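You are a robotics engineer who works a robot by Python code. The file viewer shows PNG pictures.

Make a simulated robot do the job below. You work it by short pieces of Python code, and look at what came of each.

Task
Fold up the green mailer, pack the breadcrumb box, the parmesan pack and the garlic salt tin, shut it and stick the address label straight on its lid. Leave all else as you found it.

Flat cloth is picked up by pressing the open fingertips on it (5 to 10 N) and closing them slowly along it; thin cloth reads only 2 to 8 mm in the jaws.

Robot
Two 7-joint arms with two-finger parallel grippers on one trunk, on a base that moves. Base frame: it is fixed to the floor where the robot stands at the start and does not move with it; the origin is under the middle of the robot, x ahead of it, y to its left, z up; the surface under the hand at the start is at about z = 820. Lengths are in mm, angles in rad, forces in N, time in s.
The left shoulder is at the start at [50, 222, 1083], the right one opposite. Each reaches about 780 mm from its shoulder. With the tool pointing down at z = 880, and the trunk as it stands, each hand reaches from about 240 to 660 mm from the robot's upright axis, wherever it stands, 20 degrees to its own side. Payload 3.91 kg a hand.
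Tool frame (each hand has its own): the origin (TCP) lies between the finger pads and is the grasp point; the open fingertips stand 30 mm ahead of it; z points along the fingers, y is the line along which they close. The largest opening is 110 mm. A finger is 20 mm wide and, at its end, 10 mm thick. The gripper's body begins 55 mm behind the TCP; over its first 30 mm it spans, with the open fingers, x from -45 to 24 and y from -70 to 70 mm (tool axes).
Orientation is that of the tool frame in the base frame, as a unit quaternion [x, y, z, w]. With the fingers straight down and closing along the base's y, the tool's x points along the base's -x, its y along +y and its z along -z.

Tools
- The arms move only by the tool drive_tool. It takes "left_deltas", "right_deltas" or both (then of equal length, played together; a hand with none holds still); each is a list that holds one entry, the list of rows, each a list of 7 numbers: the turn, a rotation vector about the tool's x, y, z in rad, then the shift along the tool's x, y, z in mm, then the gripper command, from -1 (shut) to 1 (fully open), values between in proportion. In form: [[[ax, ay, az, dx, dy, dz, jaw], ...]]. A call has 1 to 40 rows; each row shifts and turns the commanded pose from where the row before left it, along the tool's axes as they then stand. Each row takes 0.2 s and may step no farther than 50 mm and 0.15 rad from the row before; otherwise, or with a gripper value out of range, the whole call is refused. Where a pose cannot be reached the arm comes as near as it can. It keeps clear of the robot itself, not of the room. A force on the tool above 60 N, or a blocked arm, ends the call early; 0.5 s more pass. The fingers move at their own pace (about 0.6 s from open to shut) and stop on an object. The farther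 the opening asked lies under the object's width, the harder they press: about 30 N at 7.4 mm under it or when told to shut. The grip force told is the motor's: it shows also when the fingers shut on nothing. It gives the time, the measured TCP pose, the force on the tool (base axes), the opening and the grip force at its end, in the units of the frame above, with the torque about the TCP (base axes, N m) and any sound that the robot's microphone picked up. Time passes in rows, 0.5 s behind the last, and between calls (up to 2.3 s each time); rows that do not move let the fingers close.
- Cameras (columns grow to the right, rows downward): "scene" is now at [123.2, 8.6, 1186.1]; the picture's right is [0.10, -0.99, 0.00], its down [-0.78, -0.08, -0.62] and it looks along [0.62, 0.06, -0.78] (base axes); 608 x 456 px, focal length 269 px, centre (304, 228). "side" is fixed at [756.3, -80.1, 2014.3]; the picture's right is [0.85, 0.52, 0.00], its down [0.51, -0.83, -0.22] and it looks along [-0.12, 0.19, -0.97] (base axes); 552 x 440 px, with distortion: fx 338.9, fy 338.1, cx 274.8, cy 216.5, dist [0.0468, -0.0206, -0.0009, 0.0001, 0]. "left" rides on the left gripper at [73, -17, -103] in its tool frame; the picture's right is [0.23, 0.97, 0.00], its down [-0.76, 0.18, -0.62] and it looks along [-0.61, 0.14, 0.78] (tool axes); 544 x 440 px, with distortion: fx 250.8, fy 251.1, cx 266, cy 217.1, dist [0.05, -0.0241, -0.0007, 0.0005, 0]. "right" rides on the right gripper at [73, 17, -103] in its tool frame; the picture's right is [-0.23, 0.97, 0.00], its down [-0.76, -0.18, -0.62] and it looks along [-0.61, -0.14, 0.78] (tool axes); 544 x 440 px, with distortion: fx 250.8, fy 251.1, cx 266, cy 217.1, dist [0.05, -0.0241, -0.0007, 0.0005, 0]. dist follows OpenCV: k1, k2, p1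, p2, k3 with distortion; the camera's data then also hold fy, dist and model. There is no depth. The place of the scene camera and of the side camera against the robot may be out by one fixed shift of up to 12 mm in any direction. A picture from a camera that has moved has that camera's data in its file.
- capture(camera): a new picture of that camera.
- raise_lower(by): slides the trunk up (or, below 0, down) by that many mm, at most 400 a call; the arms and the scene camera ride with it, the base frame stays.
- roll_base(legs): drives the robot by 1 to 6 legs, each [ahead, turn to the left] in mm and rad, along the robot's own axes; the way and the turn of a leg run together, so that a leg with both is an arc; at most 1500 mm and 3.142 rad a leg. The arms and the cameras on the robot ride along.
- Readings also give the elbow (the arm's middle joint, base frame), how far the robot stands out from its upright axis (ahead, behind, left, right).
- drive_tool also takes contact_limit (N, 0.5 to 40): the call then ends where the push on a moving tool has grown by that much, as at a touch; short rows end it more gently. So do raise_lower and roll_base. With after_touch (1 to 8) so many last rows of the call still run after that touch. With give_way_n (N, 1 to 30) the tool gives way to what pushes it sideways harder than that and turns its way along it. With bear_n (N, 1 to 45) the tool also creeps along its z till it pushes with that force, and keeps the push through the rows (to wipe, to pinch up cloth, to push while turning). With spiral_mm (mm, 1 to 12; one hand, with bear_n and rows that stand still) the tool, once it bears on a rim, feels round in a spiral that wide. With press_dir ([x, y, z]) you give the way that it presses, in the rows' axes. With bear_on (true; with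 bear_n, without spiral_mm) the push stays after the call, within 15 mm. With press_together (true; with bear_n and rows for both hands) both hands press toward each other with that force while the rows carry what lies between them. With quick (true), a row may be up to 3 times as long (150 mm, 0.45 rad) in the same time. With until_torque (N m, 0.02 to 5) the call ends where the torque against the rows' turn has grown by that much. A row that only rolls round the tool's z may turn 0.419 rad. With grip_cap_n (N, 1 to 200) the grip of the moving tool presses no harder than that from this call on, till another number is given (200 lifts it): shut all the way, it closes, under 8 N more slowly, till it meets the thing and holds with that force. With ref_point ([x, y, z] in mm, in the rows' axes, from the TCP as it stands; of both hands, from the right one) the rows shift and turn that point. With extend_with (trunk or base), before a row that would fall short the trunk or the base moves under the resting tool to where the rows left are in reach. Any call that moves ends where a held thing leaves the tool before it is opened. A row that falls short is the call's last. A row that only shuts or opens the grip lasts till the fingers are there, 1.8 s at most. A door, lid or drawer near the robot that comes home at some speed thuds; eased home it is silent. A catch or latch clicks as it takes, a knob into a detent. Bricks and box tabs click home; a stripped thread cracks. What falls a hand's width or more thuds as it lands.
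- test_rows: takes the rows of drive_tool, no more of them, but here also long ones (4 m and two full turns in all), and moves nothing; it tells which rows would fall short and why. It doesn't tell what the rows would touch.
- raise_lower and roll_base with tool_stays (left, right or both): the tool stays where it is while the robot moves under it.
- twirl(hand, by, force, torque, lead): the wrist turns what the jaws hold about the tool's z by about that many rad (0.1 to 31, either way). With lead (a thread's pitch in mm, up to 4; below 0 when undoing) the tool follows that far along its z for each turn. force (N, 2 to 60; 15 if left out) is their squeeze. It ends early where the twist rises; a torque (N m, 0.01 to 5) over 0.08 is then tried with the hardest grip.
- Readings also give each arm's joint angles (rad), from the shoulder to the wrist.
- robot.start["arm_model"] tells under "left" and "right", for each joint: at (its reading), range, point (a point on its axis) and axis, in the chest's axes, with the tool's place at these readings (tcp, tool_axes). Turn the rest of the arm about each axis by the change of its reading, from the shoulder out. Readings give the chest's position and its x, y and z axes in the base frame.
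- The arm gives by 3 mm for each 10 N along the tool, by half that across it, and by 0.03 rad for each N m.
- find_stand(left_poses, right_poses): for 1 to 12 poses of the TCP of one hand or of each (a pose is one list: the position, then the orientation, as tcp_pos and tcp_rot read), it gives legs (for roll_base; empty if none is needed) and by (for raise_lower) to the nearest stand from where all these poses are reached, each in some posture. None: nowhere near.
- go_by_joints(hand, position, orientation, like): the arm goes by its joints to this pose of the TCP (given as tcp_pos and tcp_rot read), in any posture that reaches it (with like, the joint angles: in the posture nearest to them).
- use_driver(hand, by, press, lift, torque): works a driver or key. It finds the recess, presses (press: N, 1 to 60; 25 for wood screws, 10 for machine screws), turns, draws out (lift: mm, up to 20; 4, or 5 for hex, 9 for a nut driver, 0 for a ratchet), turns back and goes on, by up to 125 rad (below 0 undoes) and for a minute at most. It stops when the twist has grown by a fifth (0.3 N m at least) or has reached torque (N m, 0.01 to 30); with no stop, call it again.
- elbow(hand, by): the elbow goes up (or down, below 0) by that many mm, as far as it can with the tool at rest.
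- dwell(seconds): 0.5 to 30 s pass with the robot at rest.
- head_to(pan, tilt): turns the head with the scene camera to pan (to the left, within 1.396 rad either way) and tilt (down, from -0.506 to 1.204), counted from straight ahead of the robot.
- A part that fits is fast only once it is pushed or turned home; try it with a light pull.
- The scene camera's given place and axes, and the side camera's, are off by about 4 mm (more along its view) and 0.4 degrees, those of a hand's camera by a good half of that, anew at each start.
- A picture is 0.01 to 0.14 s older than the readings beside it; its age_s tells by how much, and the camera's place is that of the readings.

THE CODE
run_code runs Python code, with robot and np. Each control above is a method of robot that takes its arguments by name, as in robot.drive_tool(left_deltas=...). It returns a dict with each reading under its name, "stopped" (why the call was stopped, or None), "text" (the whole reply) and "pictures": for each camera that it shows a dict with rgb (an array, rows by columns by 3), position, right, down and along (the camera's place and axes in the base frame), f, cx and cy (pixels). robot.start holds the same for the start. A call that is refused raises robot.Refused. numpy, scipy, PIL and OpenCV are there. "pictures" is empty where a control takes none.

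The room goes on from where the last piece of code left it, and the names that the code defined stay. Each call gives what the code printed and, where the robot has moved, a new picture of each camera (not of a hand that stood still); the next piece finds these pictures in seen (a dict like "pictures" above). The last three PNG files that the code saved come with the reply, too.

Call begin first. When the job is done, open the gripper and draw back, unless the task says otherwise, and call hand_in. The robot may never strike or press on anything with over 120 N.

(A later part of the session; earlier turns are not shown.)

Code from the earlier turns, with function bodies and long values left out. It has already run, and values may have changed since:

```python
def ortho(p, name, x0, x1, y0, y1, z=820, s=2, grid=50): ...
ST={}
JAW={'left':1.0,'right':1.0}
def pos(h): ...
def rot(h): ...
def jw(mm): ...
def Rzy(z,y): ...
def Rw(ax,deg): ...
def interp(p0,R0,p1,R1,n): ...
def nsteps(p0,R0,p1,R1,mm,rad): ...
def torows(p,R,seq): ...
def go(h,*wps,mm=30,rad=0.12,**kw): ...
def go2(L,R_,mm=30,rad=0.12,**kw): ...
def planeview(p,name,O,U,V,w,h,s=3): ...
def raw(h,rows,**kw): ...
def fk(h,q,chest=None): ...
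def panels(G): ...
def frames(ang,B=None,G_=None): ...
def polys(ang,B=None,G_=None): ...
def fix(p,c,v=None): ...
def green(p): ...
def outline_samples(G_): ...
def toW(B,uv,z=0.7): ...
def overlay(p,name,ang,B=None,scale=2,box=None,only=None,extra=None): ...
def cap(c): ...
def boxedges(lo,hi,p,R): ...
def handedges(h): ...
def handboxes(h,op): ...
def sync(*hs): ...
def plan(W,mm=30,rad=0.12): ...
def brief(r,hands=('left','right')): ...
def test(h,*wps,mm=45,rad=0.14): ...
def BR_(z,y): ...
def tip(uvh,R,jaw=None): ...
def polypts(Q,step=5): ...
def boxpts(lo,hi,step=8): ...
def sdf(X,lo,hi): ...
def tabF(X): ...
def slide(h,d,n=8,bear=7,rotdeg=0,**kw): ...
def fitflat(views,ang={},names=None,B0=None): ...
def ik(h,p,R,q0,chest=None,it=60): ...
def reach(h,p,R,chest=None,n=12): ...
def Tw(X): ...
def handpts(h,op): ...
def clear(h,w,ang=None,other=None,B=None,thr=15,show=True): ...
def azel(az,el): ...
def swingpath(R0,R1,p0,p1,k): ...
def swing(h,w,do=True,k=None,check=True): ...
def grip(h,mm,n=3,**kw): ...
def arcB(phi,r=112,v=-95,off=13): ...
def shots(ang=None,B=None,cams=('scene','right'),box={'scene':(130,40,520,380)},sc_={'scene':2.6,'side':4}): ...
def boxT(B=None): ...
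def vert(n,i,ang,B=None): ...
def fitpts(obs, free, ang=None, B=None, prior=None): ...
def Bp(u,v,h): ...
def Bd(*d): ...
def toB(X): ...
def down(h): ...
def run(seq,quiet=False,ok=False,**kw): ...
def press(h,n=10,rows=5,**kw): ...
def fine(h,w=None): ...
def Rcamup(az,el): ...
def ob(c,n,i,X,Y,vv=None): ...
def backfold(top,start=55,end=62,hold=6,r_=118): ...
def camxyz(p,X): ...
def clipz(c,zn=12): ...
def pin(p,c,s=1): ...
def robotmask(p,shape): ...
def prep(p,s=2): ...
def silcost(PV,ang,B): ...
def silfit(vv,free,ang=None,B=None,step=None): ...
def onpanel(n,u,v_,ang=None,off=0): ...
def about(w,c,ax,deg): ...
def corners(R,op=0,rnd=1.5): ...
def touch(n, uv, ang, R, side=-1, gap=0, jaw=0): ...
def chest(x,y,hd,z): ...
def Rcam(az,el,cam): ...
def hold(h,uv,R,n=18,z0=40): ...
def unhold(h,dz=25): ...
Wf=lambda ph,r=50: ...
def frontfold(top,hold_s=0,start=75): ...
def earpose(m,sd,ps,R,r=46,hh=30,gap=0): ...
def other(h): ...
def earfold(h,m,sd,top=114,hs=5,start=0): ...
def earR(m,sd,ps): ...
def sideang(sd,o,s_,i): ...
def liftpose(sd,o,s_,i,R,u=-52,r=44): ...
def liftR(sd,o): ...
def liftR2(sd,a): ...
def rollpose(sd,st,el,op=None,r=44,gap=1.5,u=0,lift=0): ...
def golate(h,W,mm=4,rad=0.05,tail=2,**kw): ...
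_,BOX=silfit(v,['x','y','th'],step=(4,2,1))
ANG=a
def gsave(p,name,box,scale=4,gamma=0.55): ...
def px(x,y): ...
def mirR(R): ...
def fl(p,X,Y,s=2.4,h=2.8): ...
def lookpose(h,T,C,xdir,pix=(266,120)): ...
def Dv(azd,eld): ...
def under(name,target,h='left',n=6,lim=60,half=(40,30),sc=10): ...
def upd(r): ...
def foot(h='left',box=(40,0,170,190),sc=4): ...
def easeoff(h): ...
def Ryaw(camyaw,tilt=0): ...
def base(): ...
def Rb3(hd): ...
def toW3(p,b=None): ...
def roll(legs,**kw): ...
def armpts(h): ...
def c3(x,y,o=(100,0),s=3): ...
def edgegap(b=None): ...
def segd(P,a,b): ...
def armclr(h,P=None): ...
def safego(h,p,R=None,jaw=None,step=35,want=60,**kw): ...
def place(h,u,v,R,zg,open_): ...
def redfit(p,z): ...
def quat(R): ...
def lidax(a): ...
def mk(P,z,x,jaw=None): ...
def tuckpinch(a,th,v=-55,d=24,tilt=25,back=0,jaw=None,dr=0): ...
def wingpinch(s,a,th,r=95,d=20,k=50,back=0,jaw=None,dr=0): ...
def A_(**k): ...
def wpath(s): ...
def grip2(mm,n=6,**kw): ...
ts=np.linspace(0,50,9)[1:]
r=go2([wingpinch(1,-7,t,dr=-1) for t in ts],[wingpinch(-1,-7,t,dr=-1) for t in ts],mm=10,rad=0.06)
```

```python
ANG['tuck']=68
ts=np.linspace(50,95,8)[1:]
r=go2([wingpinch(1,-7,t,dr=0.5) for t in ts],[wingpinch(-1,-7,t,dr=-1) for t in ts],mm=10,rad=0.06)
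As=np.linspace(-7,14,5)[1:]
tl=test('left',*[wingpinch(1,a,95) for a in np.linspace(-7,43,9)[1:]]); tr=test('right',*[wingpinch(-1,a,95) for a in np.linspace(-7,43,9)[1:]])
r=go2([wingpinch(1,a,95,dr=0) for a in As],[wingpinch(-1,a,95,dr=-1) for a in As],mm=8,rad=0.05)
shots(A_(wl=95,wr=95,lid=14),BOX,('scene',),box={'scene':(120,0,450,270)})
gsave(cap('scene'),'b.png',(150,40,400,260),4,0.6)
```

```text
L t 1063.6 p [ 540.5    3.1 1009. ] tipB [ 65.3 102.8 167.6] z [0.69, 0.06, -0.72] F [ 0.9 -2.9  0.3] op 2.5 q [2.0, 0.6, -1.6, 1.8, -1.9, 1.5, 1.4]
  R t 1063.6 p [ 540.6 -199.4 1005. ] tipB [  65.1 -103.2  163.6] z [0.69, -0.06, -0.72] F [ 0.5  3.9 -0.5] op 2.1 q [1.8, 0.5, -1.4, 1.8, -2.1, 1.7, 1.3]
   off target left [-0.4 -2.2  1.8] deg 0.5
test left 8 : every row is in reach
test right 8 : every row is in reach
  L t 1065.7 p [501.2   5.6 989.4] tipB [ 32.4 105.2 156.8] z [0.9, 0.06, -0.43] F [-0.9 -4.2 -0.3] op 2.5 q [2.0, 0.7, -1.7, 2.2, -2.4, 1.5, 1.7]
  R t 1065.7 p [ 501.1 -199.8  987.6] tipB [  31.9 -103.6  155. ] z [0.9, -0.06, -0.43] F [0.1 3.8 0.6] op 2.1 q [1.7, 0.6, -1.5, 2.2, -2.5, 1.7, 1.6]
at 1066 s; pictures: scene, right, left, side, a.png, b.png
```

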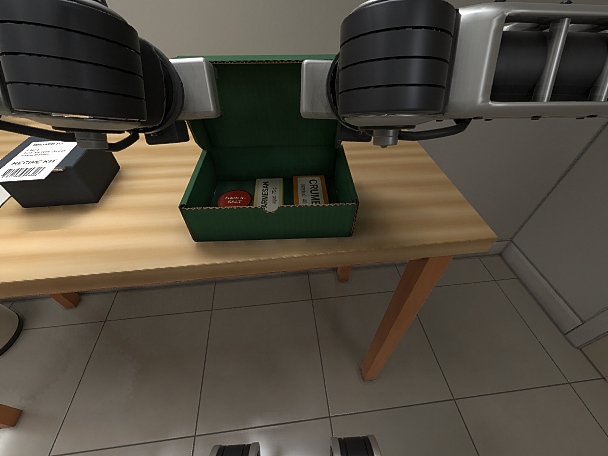

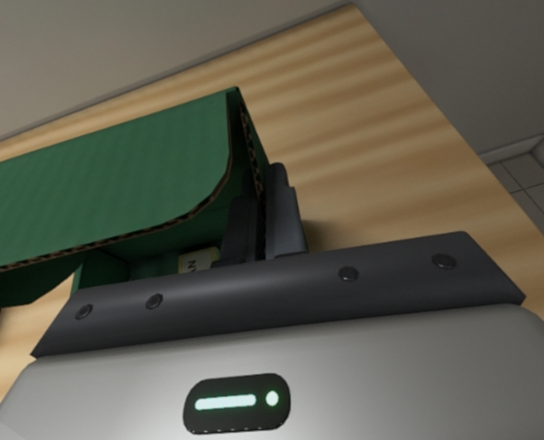

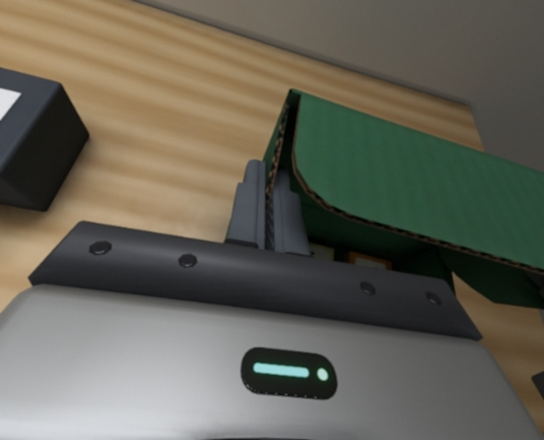

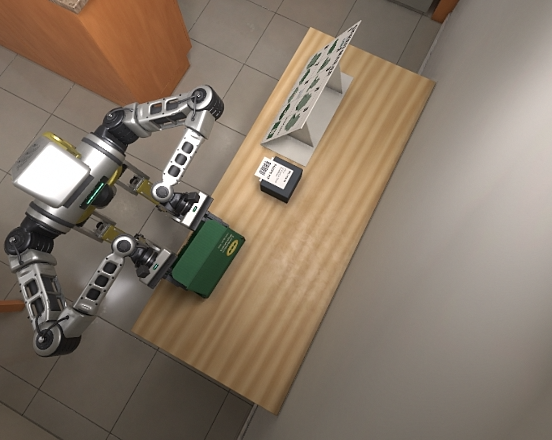

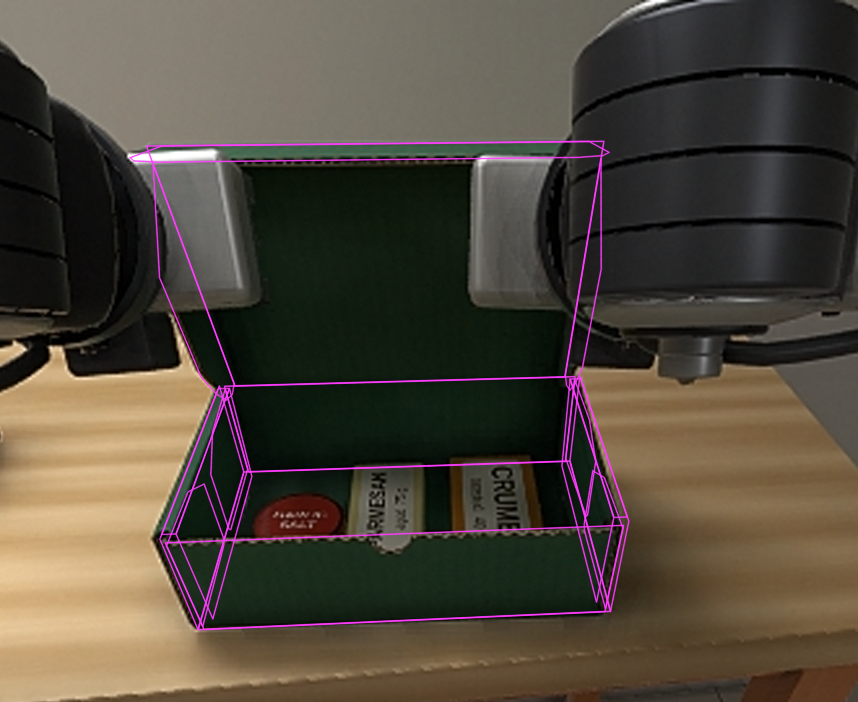

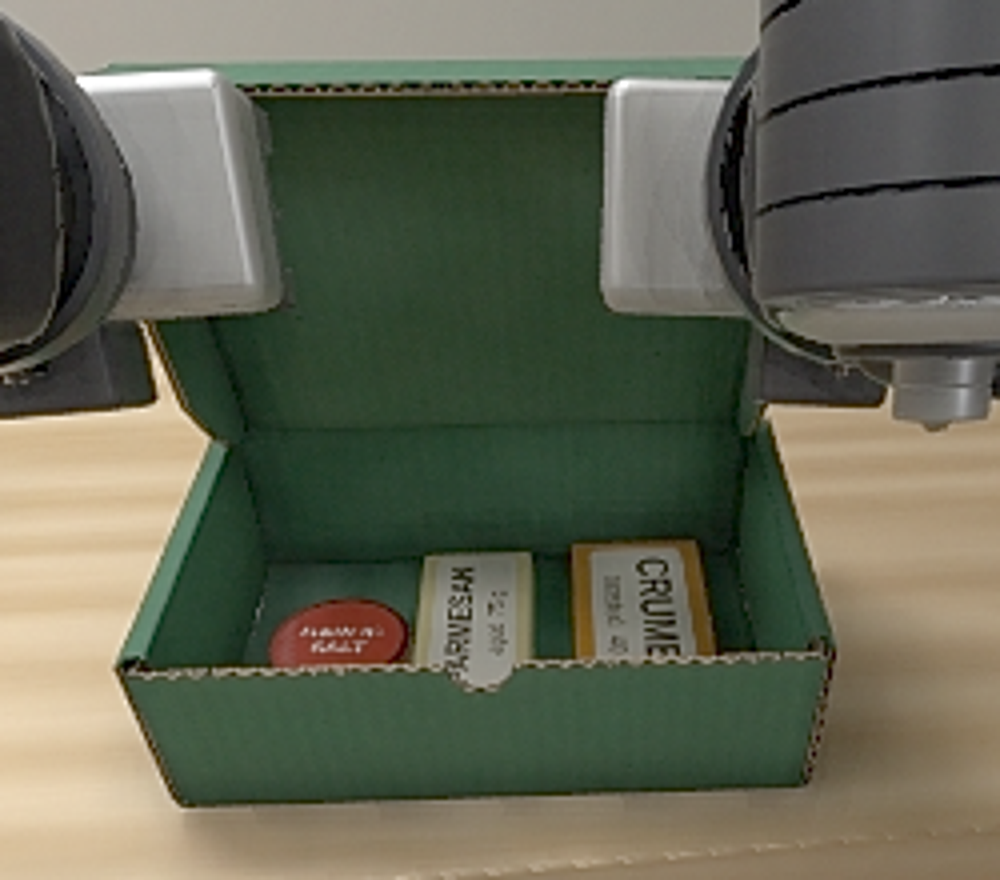

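```python
As=np.linspace(14,30,6)[1:]
r=go2([wingpinch(1,a,95,dr=0) for a in As],[wingpinch(-1,a,95,dr=-1) for a in As],mm=8,rad=0.05,contact_limit=8,ok=True)
gsave(cap('scene'),'a.png',(150,40,400,260),4,0.6)
print(r['left_wrist_torque'],r['right_wrist_torque'])
if not r['stopped']:
    As=np.linspace(30,43,5)[1:]
    tl=test('left',*[wingpinch(1,a,94) for a in As]); tr=test('right',*[wingpinch(-1,a,94) for a in As])
    if 'every row' in tl['text'] and 'every row' in tr['text']:
        r=go2([wingpinch(1,a,94,dr=0) for a in As],[wingpinch(-1,a,94,dr=-1) for a in As],mm=8,rad=0.05,contact_limit=8,ok=True)
        print(r['left_wrist_torque'],r['right_wrist_torque'])
        gsave(cap('scene'),'b.png',(150,40,400,260),4,0.6)
        overlay(cap('side'),'c.png',A_(wl=94,wr=94,lid=43),BOX,7,(140,190,280,320))
```

```text
L t 1068.2 p [474.4   4.6 968. ] tipB [  8.1 104.2 143.3] z [0.98, 0.05, -0.17] F [ 0.2 -4.1  1.3] op 2.5 q [1.9, 0.6, -2.0, 2.4, -2.9, 1.7, 2.0]
  R t 1068.2 p [ 476.8 -199.3  965.3] tipB [  10.2 -102.9  140.6] z [0.98, -0.05, -0.17] F [ 0.4  6.4 -1.2] op 2.6 q [1.9, 0.5, -1.9, 2.3, -2.8, 1.8, 2.0]
   off target left [-1.1 -0.6  3. ] deg 0.8
[0.11, 0.16, -0.27] [-0.2, 0.03, 0.25]
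test left 4 : every row is in reach
test right 4 : every row is in reach
  L t 1070.1 p [460.8   4.6 942.8] tipB [ -5.1 103.8 125.1] z [1.0, 0.04, 0.07] F [-0.6 -5.3 -1.1] op 2.5 q [2.2, 0.2, -2.5, 2.4, -2.9, 1.9, 2.7]
  R t 1070.1 p [ 461.7 -199.   941. ] tipB [  -4.6 -102.3  123.2] z [1.0, -0.04, 0.06] F [-0.4  5.5  1.1] op 2.6 q [2.1, 0.2, -2.4, 2.4, -2.9, 1.9, 2.6]
   off target right [-0.   3.1  0. ] deg 0.5
[0.1, -0.19, -0.26] [-0.24, 0.36, 0.17]
at 1070 s; pictures: scene, right, left, side, a.png, b.png, c.png
```

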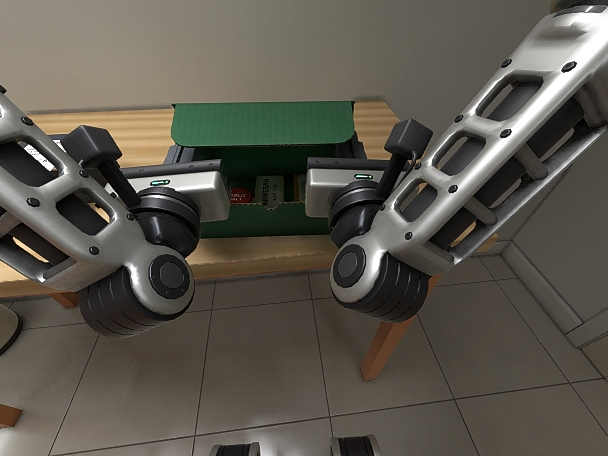

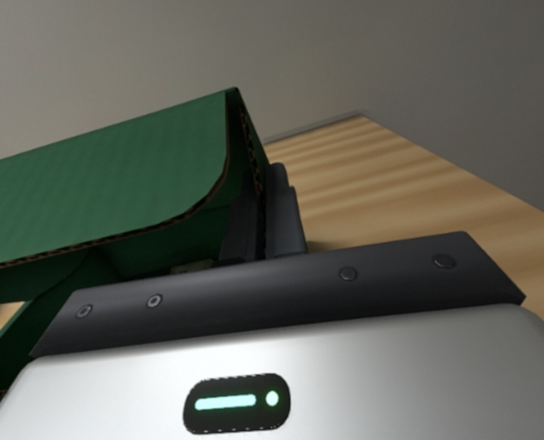

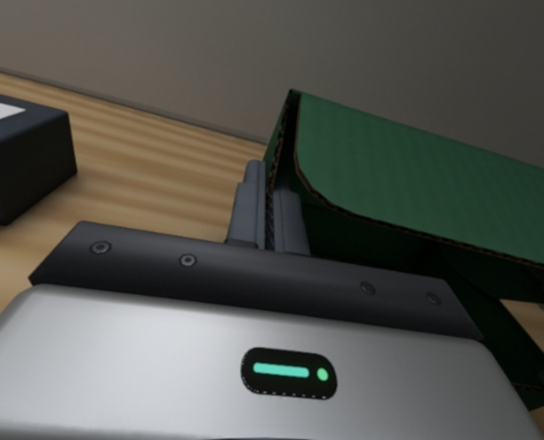

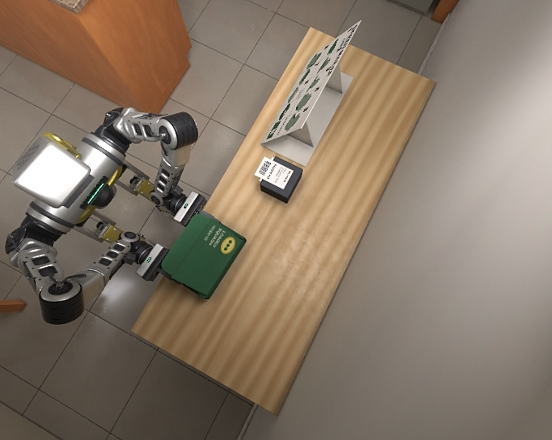

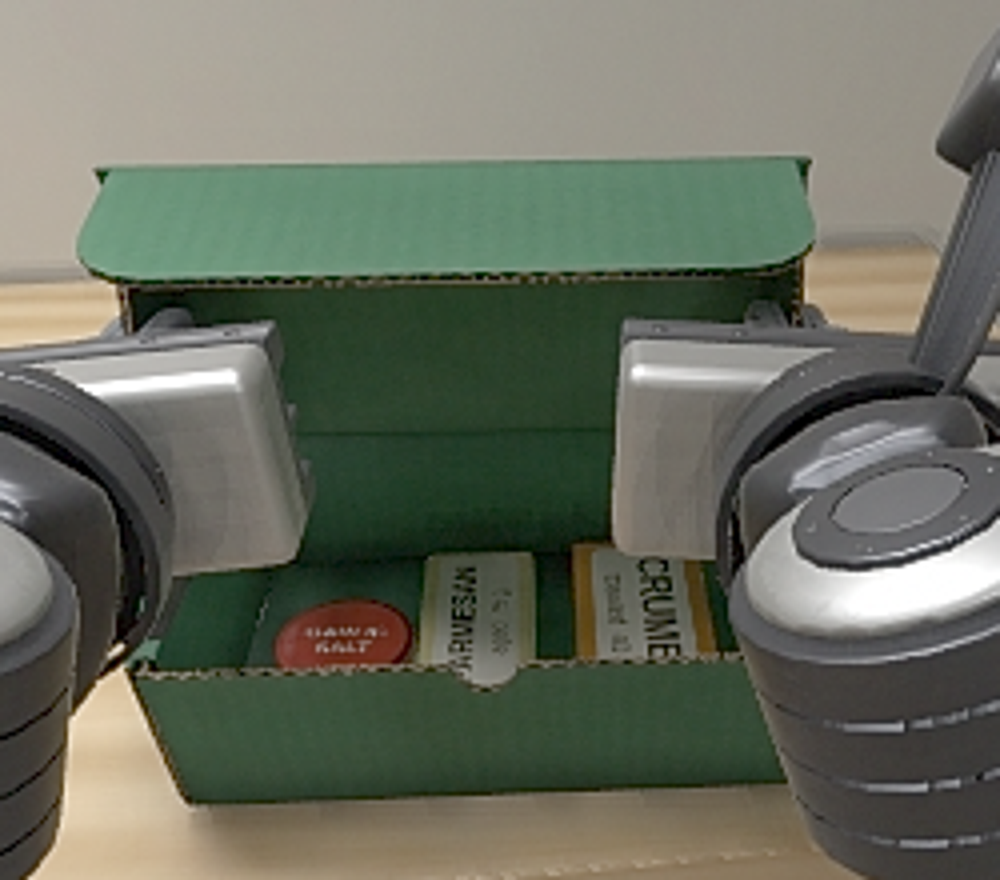

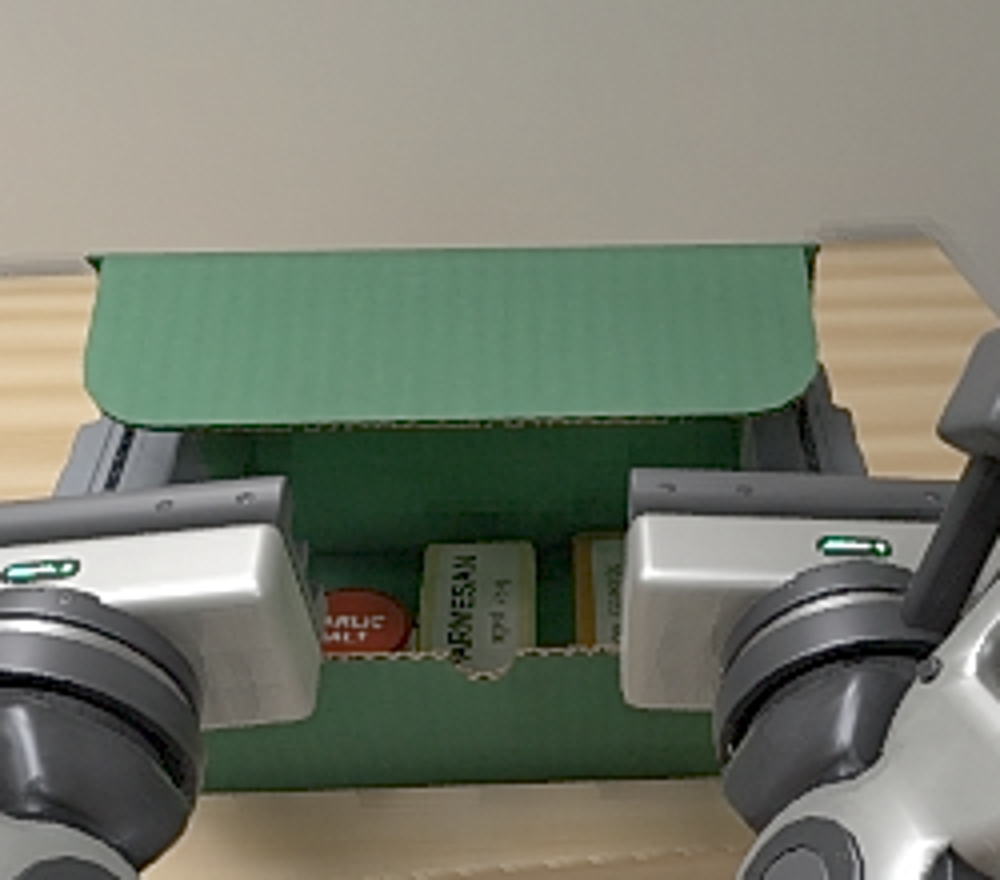

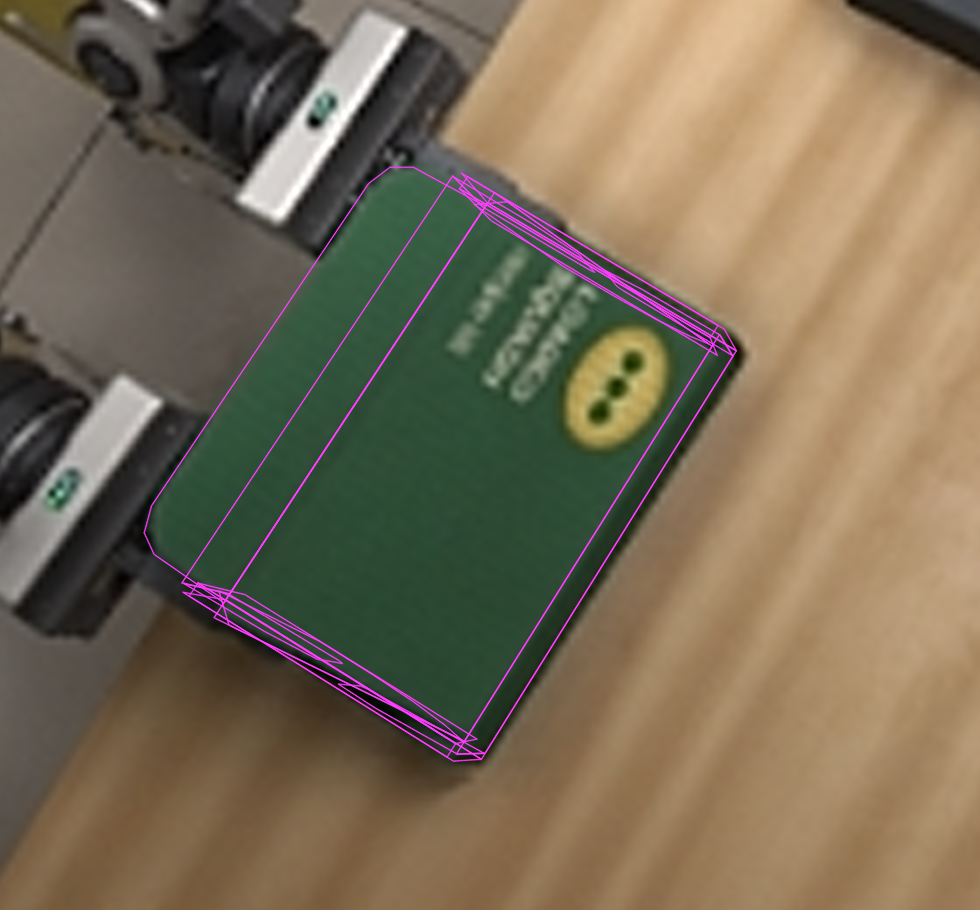

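```python
upd(robot.dwell(seconds=15))
r=grip2(14,n=5,grip_cap_n=200)
upd(robot.dwell(seconds=2))
ps=cap('scene'); pside=cap('side')
gsave(ps,'a.png',(150,40,400,260),4,0.6)
overlay(pside,'c.png',A_(wl=90,wr=90,lid=43),BOX,7,(140,190,280,320))
```

```text
openings 14.7 14.4 F [0.05, 0.62, 0.15] [0.16, 0.16, 0.13] None
at 1089 s; pictures: scene, right, left, side, a.png, c.png
```

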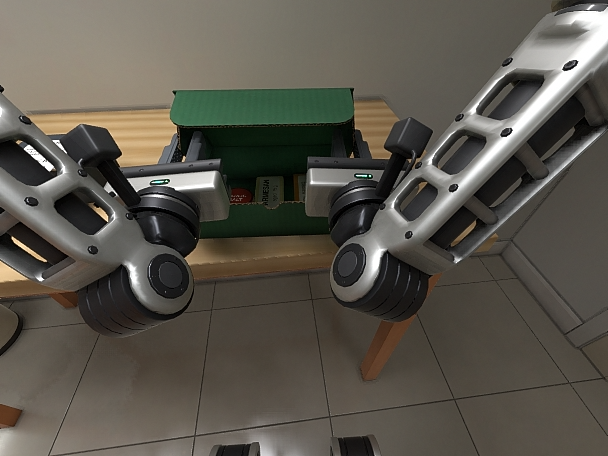

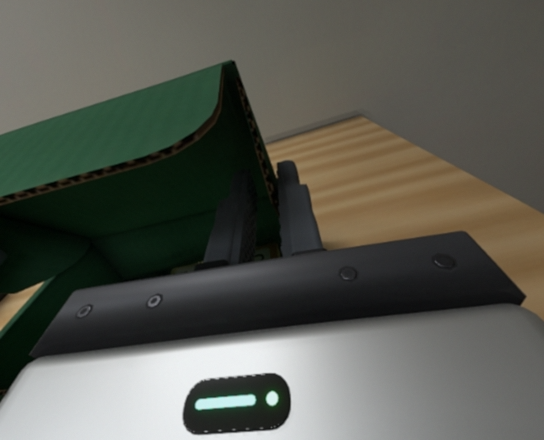

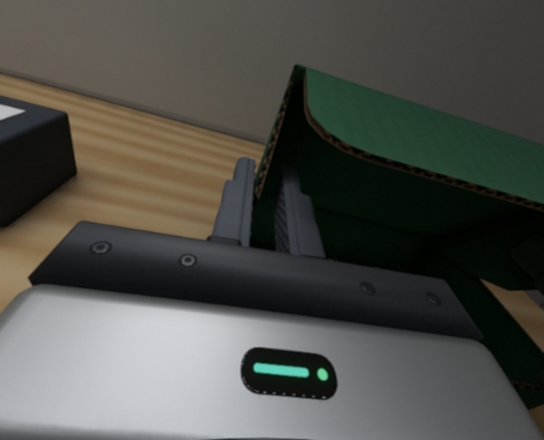

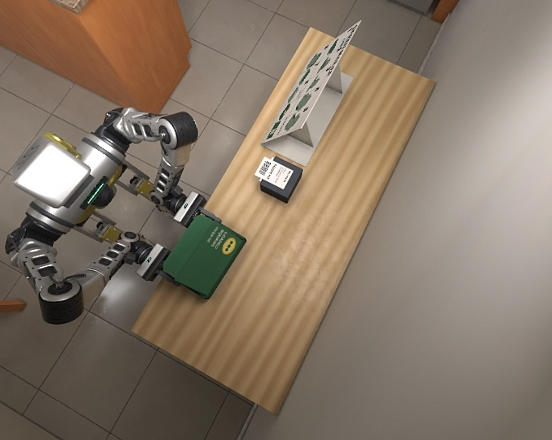

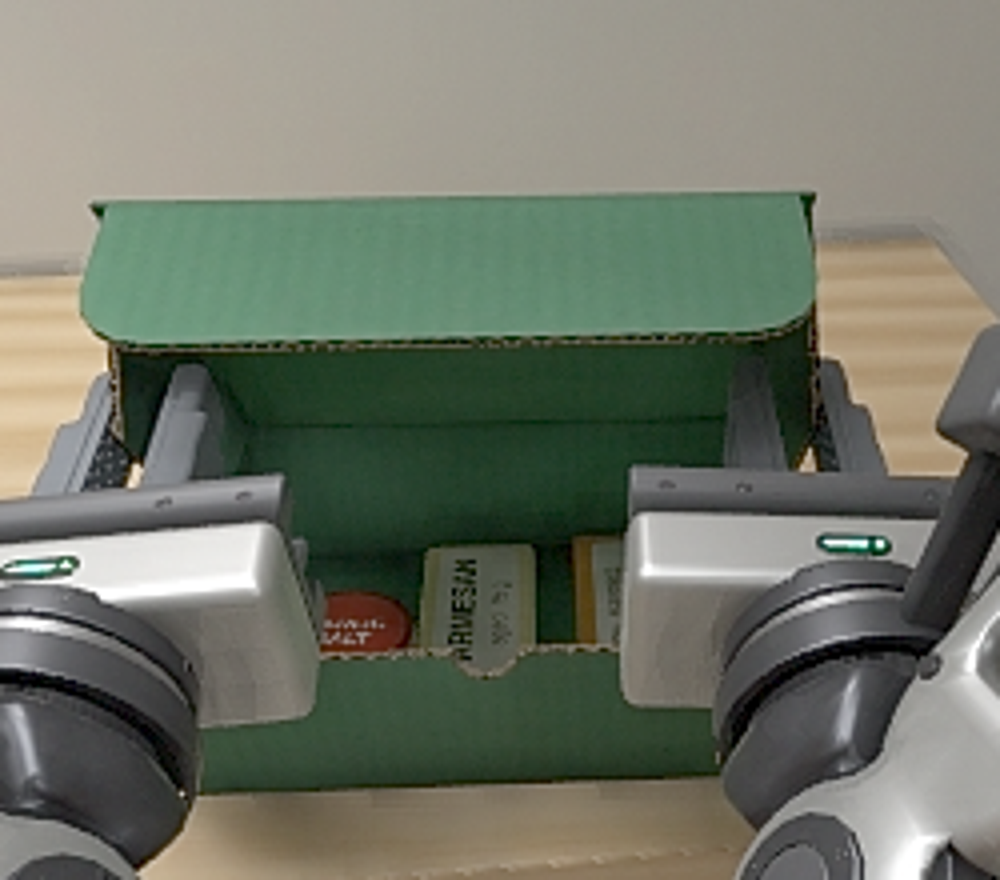

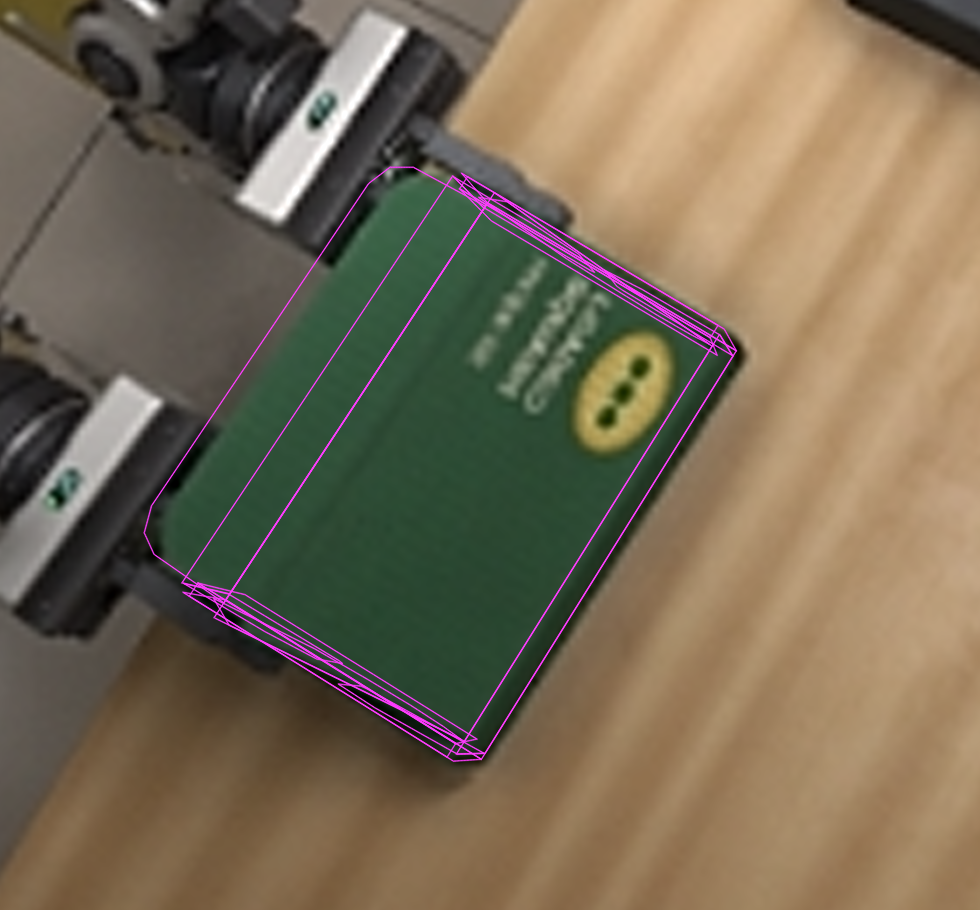

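```python
r=grip2(30,n=4)
roll([[-110,0]])
ps=cap('scene'); pside=cap('side'); pl=cap('left'); pr=cap('right')
a_,b_=silfit({'scene':ps,'side':pside,'left':pl,'right':pr},['x','y','th','lid','tuck'],A_(lid=36,tuck=68,wl=87,wr=87))
overlay(ps,'a.png',a_,b_,5,(170,40,380,240)); gsave(pl,'b.png',(200,0,544,270),3,0.55); gsave(pr,'c.png',(0,0,344,270),3,0.55)
```

```text
openings 30.5 30.5 F [-0.07, 0.37, 0.17] [-0.03, -0.01, -0.07] None
base [-91.5, -106.1, -0.001] stopped None L [352.   5. 944.] R [ 353. -198.  942.] out [475.0, 293.0, 325.0, 325.0]
silfit {'x': 497.2, 'y': -96.4, 'th': -1.1, 'lid': 28.0, 'tuck': 70.0} 21365
at 1092 s; pictures: scene, right, left, side, a.png, b.png, c.png
```

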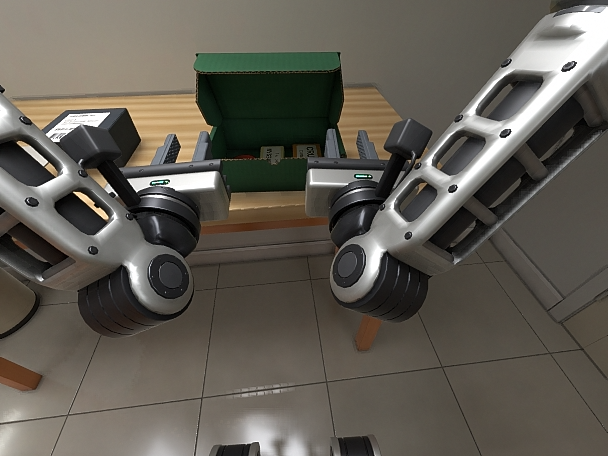

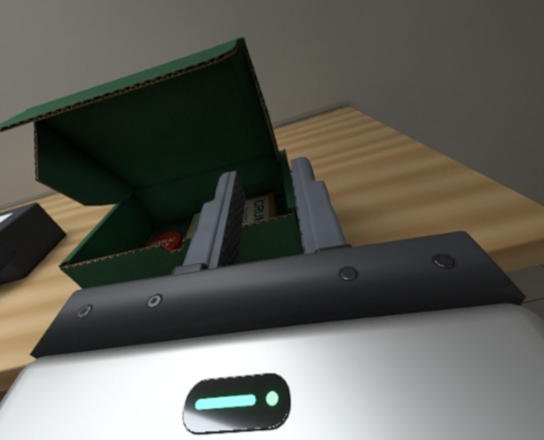

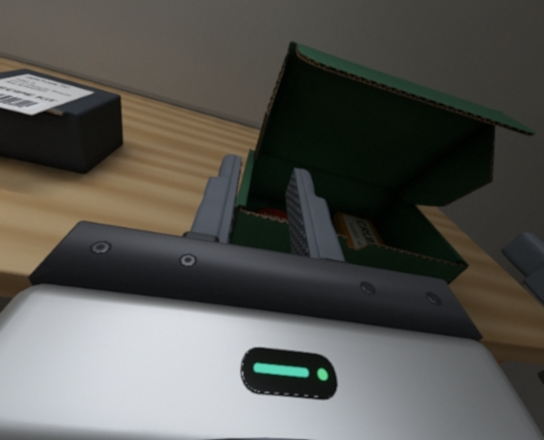

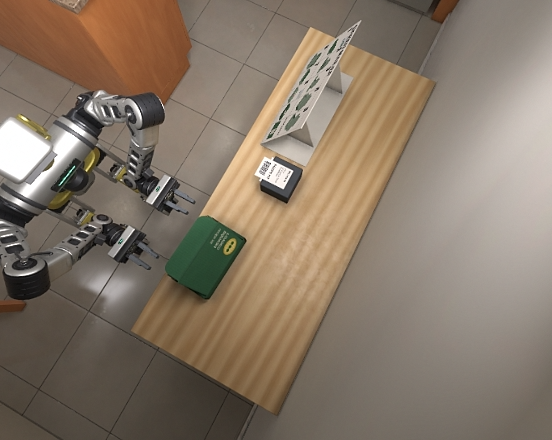

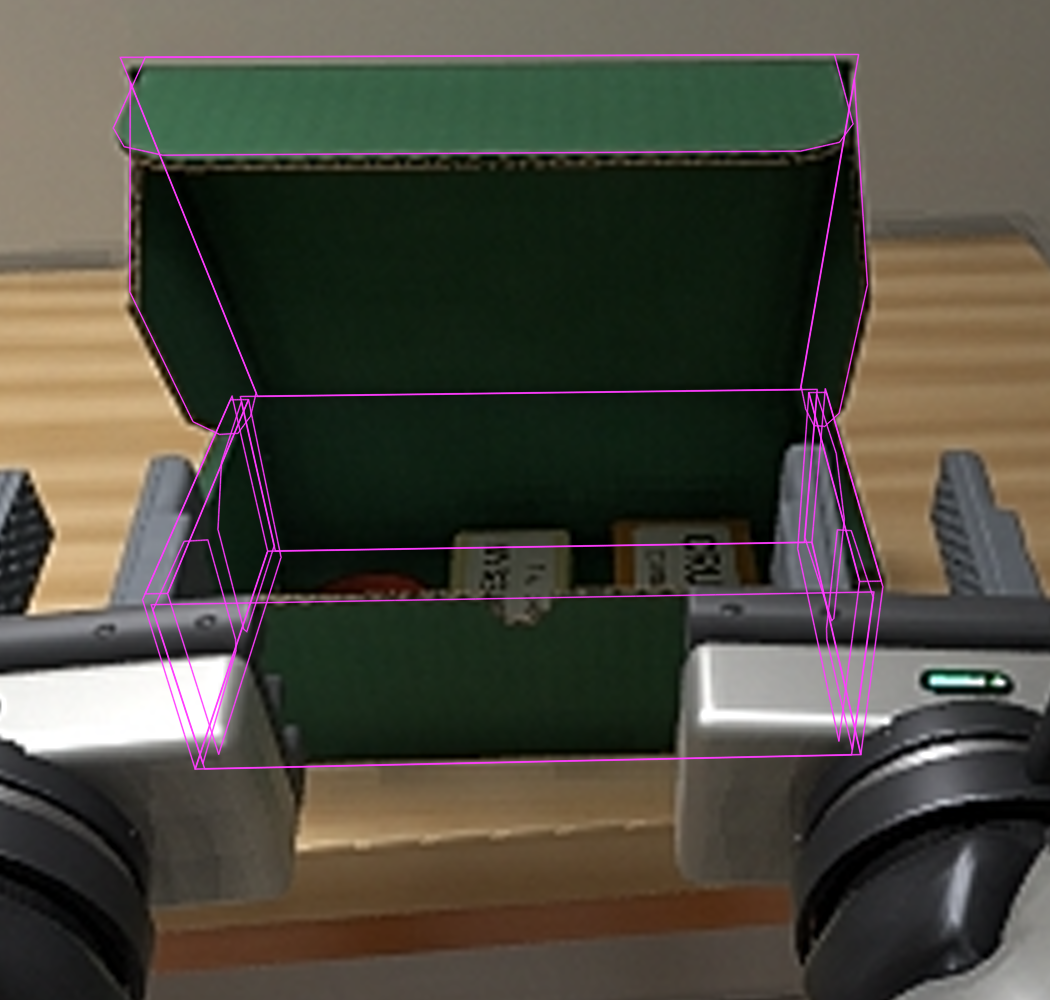

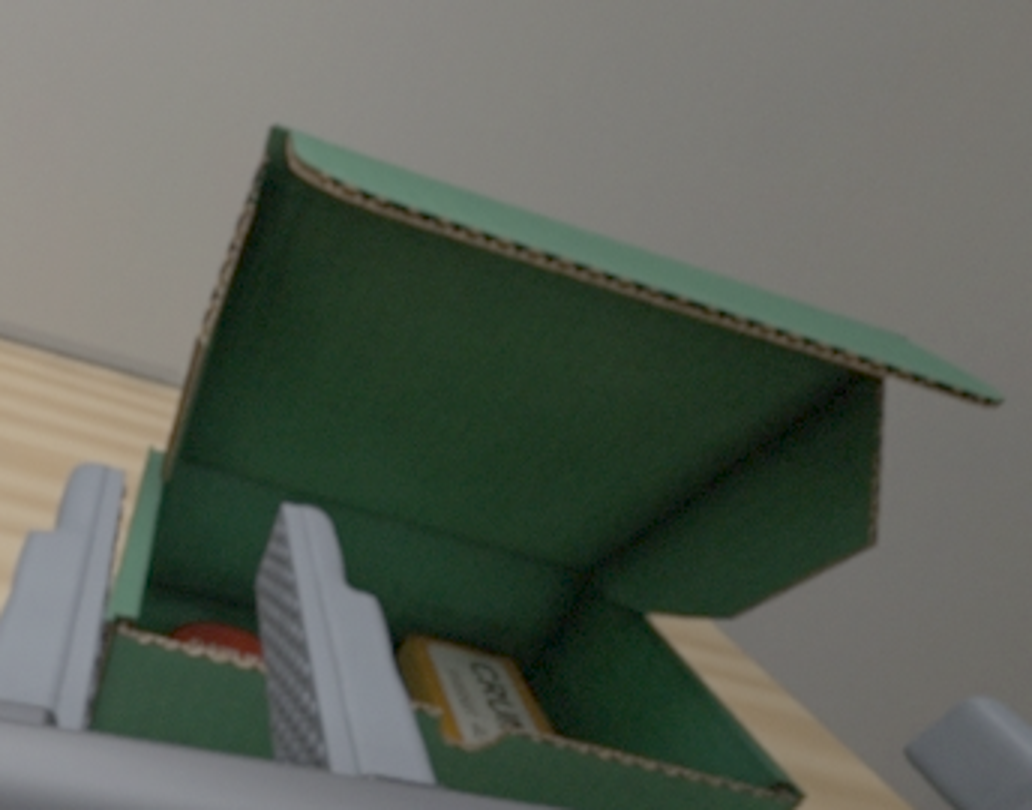

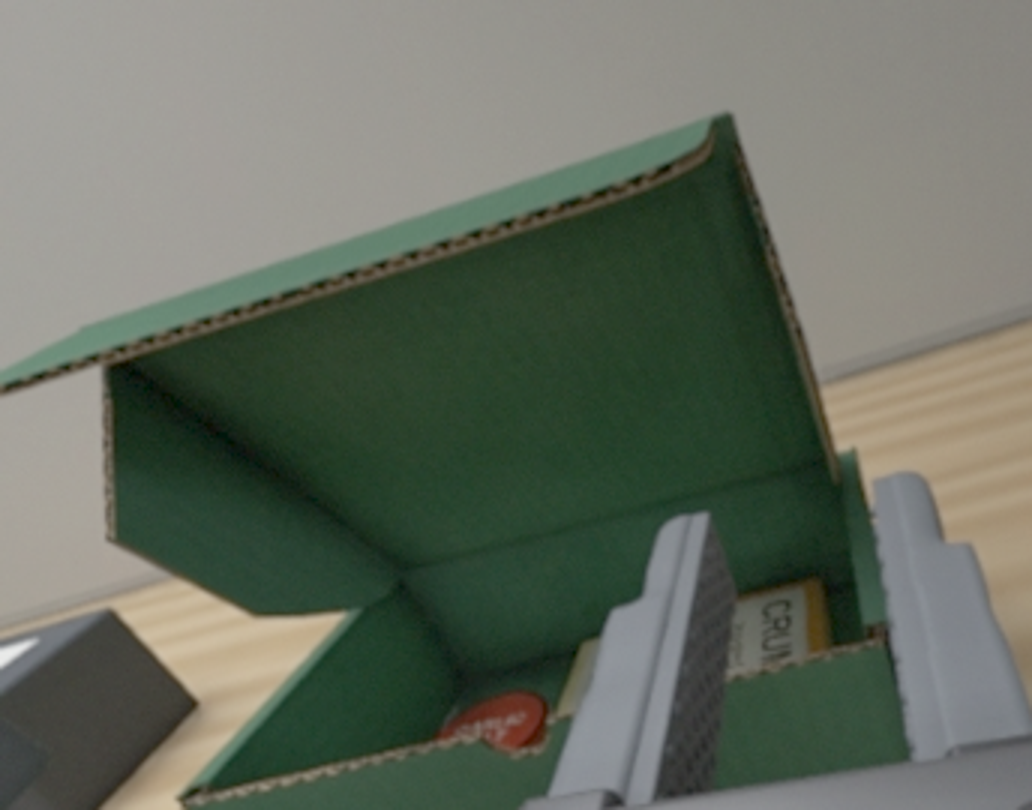

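```python
ANG.update(lid=30,tuck=68,wl=86,wr=86); BOX.update(x=496.5,y=-96.8,th=-0.5)
upd(robot.raise_lower(by=80)); sync()
def pitchR(deg):  # tool z pitched down by deg, camera on top/away
    a=np.radians(deg); z=np.array([np.cos(a),0,-np.sin(a)]); x=np.array([np.sin(a),0,np.cos(a)]); return np.column_stack([x,np.cross(z,x),z])
WL=[(np.array([350,60,1020.]),pitchR(30),0),(np.array([330,110,1010.]),pitchR(60),0),(np.array([300,140,1000.]),pitchR(90),0),(np.array([300,140,1000.]),Ryaw(-60),0),(np.array([300,140,1000.]),Ryaw(-120),0),(np.array([310,140,1000.]),Ryaw(180),0)]
WR=[(np.array([350,-260,1020.]),pitchR(30),0),(np.array([330,-310,1010.]),pitchR(60),0),(np.array([300,-340,1000.]),pitchR(90),0),(np.array([300,-340,1000.]),Ryaw(60),0),(np.array([300,-340,1000.]),Ryaw(120),0),(np.array([310,-340,1000.]),Ryaw(180),0)]
for w in WL: clear('left',w,ANG,thr=40)
for w in WR: clear('right',w,ANG,thr=40)
tl=test('left',*WL[:3]); tr=test('right',*WR[:3])
if 'every row' in tl['text'] and 'every row' in tr['text']:
    go2(WL[:3],WR[:3])
    tl=test('left',*WL[3:]); tr=test('right',*WR[3:])
    if 'every row' in tl['text'] and 'every row' in tr['text']: go2(WL[3:],WR[3:])
ps=cap('scene'); overlay(ps,'a.png',ANG,BOX,5,(190,60,390,260))
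```

```text
clr l [-121.9  155.7  185.3] 
   clr l [-153.3  205.5  164.3] 
   clr l [-198.6  235.1  150.3] 
   clr l [-198.6  235.1  150.3] 
   clr l [-198.6  235.1  150.3] 
   clr l [-188.6  235.2  150.3] 
   clr r [-119.1 -164.2  185.3] 
   clr r [-149.6 -214.5  164.3] 
   clr r [-194.4 -244.9  150.3] 
   clr r [-194.4 -244.9  150.3] 
   clr r [-194.4 -244.9  150.3] 
   clr r [-184.4 -244.8  150.3] 
test left 13 : every row is in reach
test right 13 : every row is in reach
  L t 1097.2 p [301.9 141.9 999.9] tipB [-196.7  237.1  150.2] z [-0.0, 0.0, -1.0] F [ 0.3  0.1 -0.1] op 0.1 q [2.3, 1.0, -2.1, 2.0, -1.2, 1.5, 0.9]
  R t 1097.2 p [ 297.2 -339.3 1000.1] tipB [-197.1 -244.1  150.4] z [0.0, 0.0, -1.0] F [-0.6  0.3  0.5] op 0.1 q [2.4, 0.9, -2.2, 2.0, -1.1, 1.4, 0.9]
   off target left [ 1.9  1.9 -0.1] deg 0.3
   off target right [-2.8  0.7  0.1] deg 0.3
test left 24 : every row is in reach
test right 24 : every row is in reach
  L t 1103.0 p [310.3 141.1 999.3] tipB [-188.3  236.2  149.6] z [-0.0, -0.0, -1.0] F [-0.1  0.4  0.2] op 0.1 q [2.1, 1.0, -1.8, 1.9, -1.3, 1.6, -2.2]
  R t 1103.0 p [ 309.3 -340.4 1000.5] tipB [-185.1 -245.1  150.8] z [0.0, 0.0, -1.0] F [-0.1  0.5 -0.3] op 0.1 q [2.1, 1.0, -1.9, 1.9, -1.2, 1.6, -2.2]
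at 1103 s; pictures: scene, right, left, side, a.png
```

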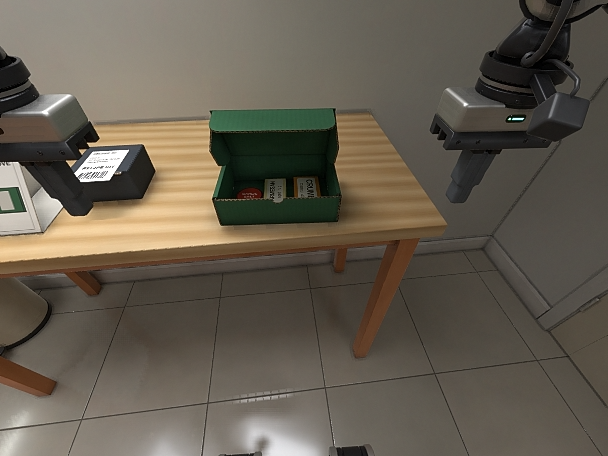

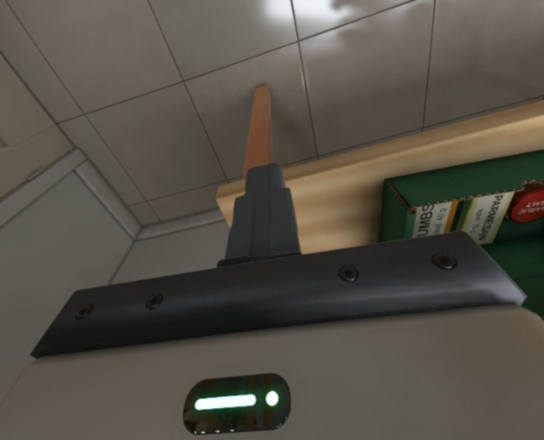

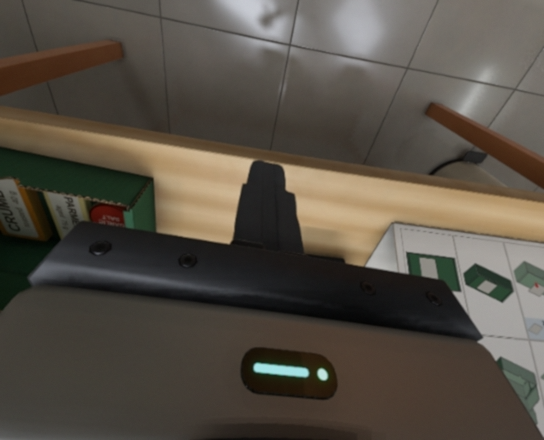

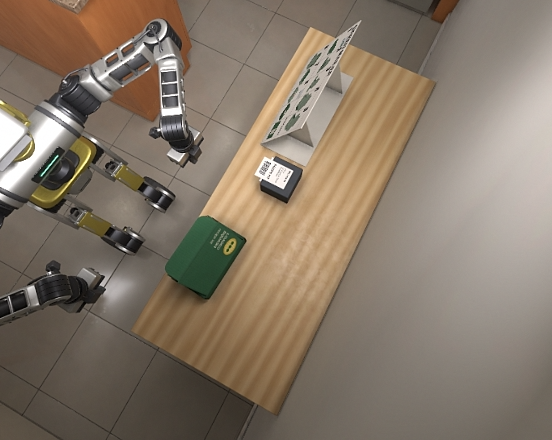

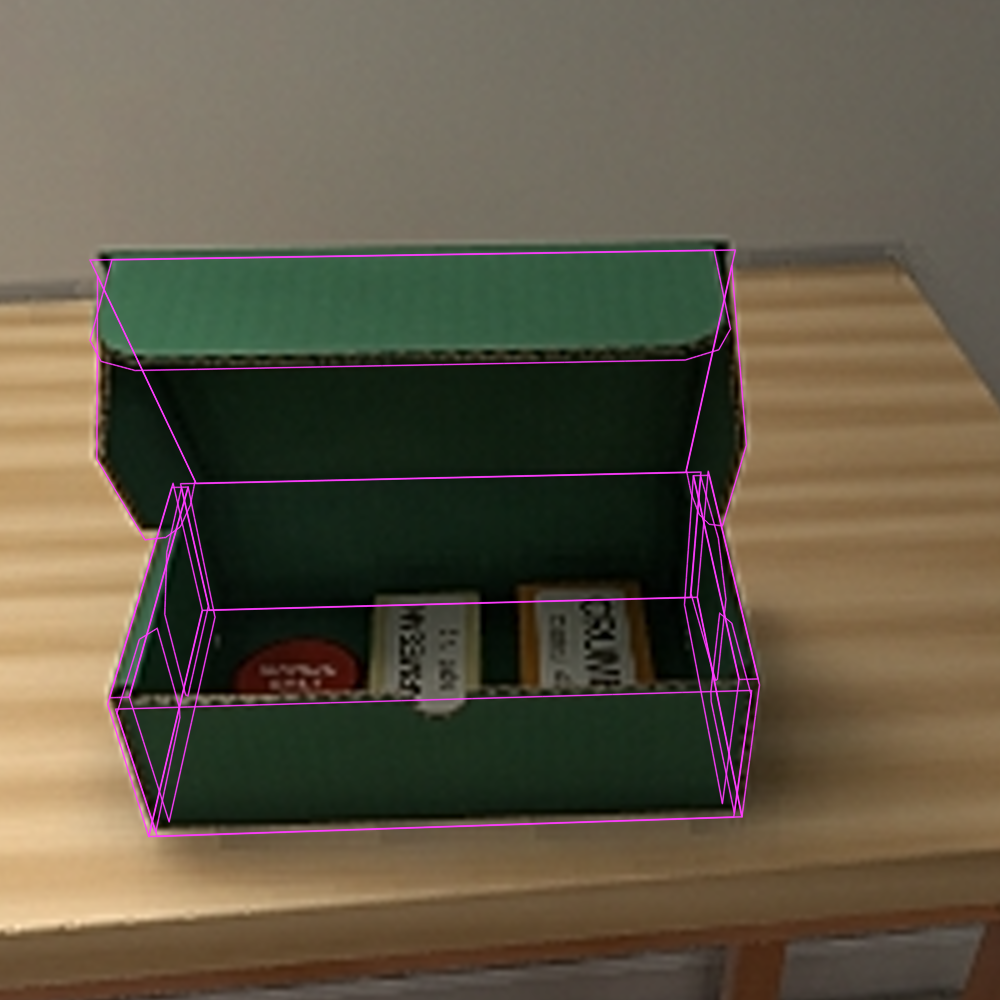

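```python
roll([[85,0]])
go2([(Bp(-110,110,215),Ryaw(195),0)],[(Bp(-125,-110,170),Ryaw(165),0)])
ps=cap('scene'); pside=cap('side'); pl=cap('left'); pr=cap('right')
a_,b_=silfit({'scene':ps,'side':pside,'left':pl,'right':pr},['x','y','th'],ANG)
overlay(pl,'a.png',ANG,b_,2.5,(0,0,440,280)); overlay(pr,'b.png',ANG,b_,2.5,(104,0,544,280)); overlay(ps,'c.png',ANG,b_,4,(170,60,420,290))
```

```text
base [-5.4, -108.8, -0.006] stopped None L [ 395.  141. 1000.] R [ 394. -341.  999.] out [447.0, 293.0, 532.0, 521.0]
  L t 1106.3 p [ 387.2   12.6 1034.5] tipB [-110.3  108.5  184.8] z [-0.0, 0.0, -1.0] F [ 0.3 -0.1  0.3] op 0.1 q [2.1, 0.6, -1.8, 1.9, -1.1, 1.6, -1.7]
  R t 1106.3 p [ 368.3 -205.7  989.5] tipB [-127.2 -110.1  139.8] z [0.0, -0.0, -1.0] F [0.  0.1 0.1] op 0.1 q [2.1, 0.6, -1.8, 2.0, -1.2, 1.4, -1.6]
silfit {'x': 501.3, 'y': -98.4, 'th': -1.1} 35088
at 1106 s; pictures: scene, right, left, side, a.png, b.png, c.png
```

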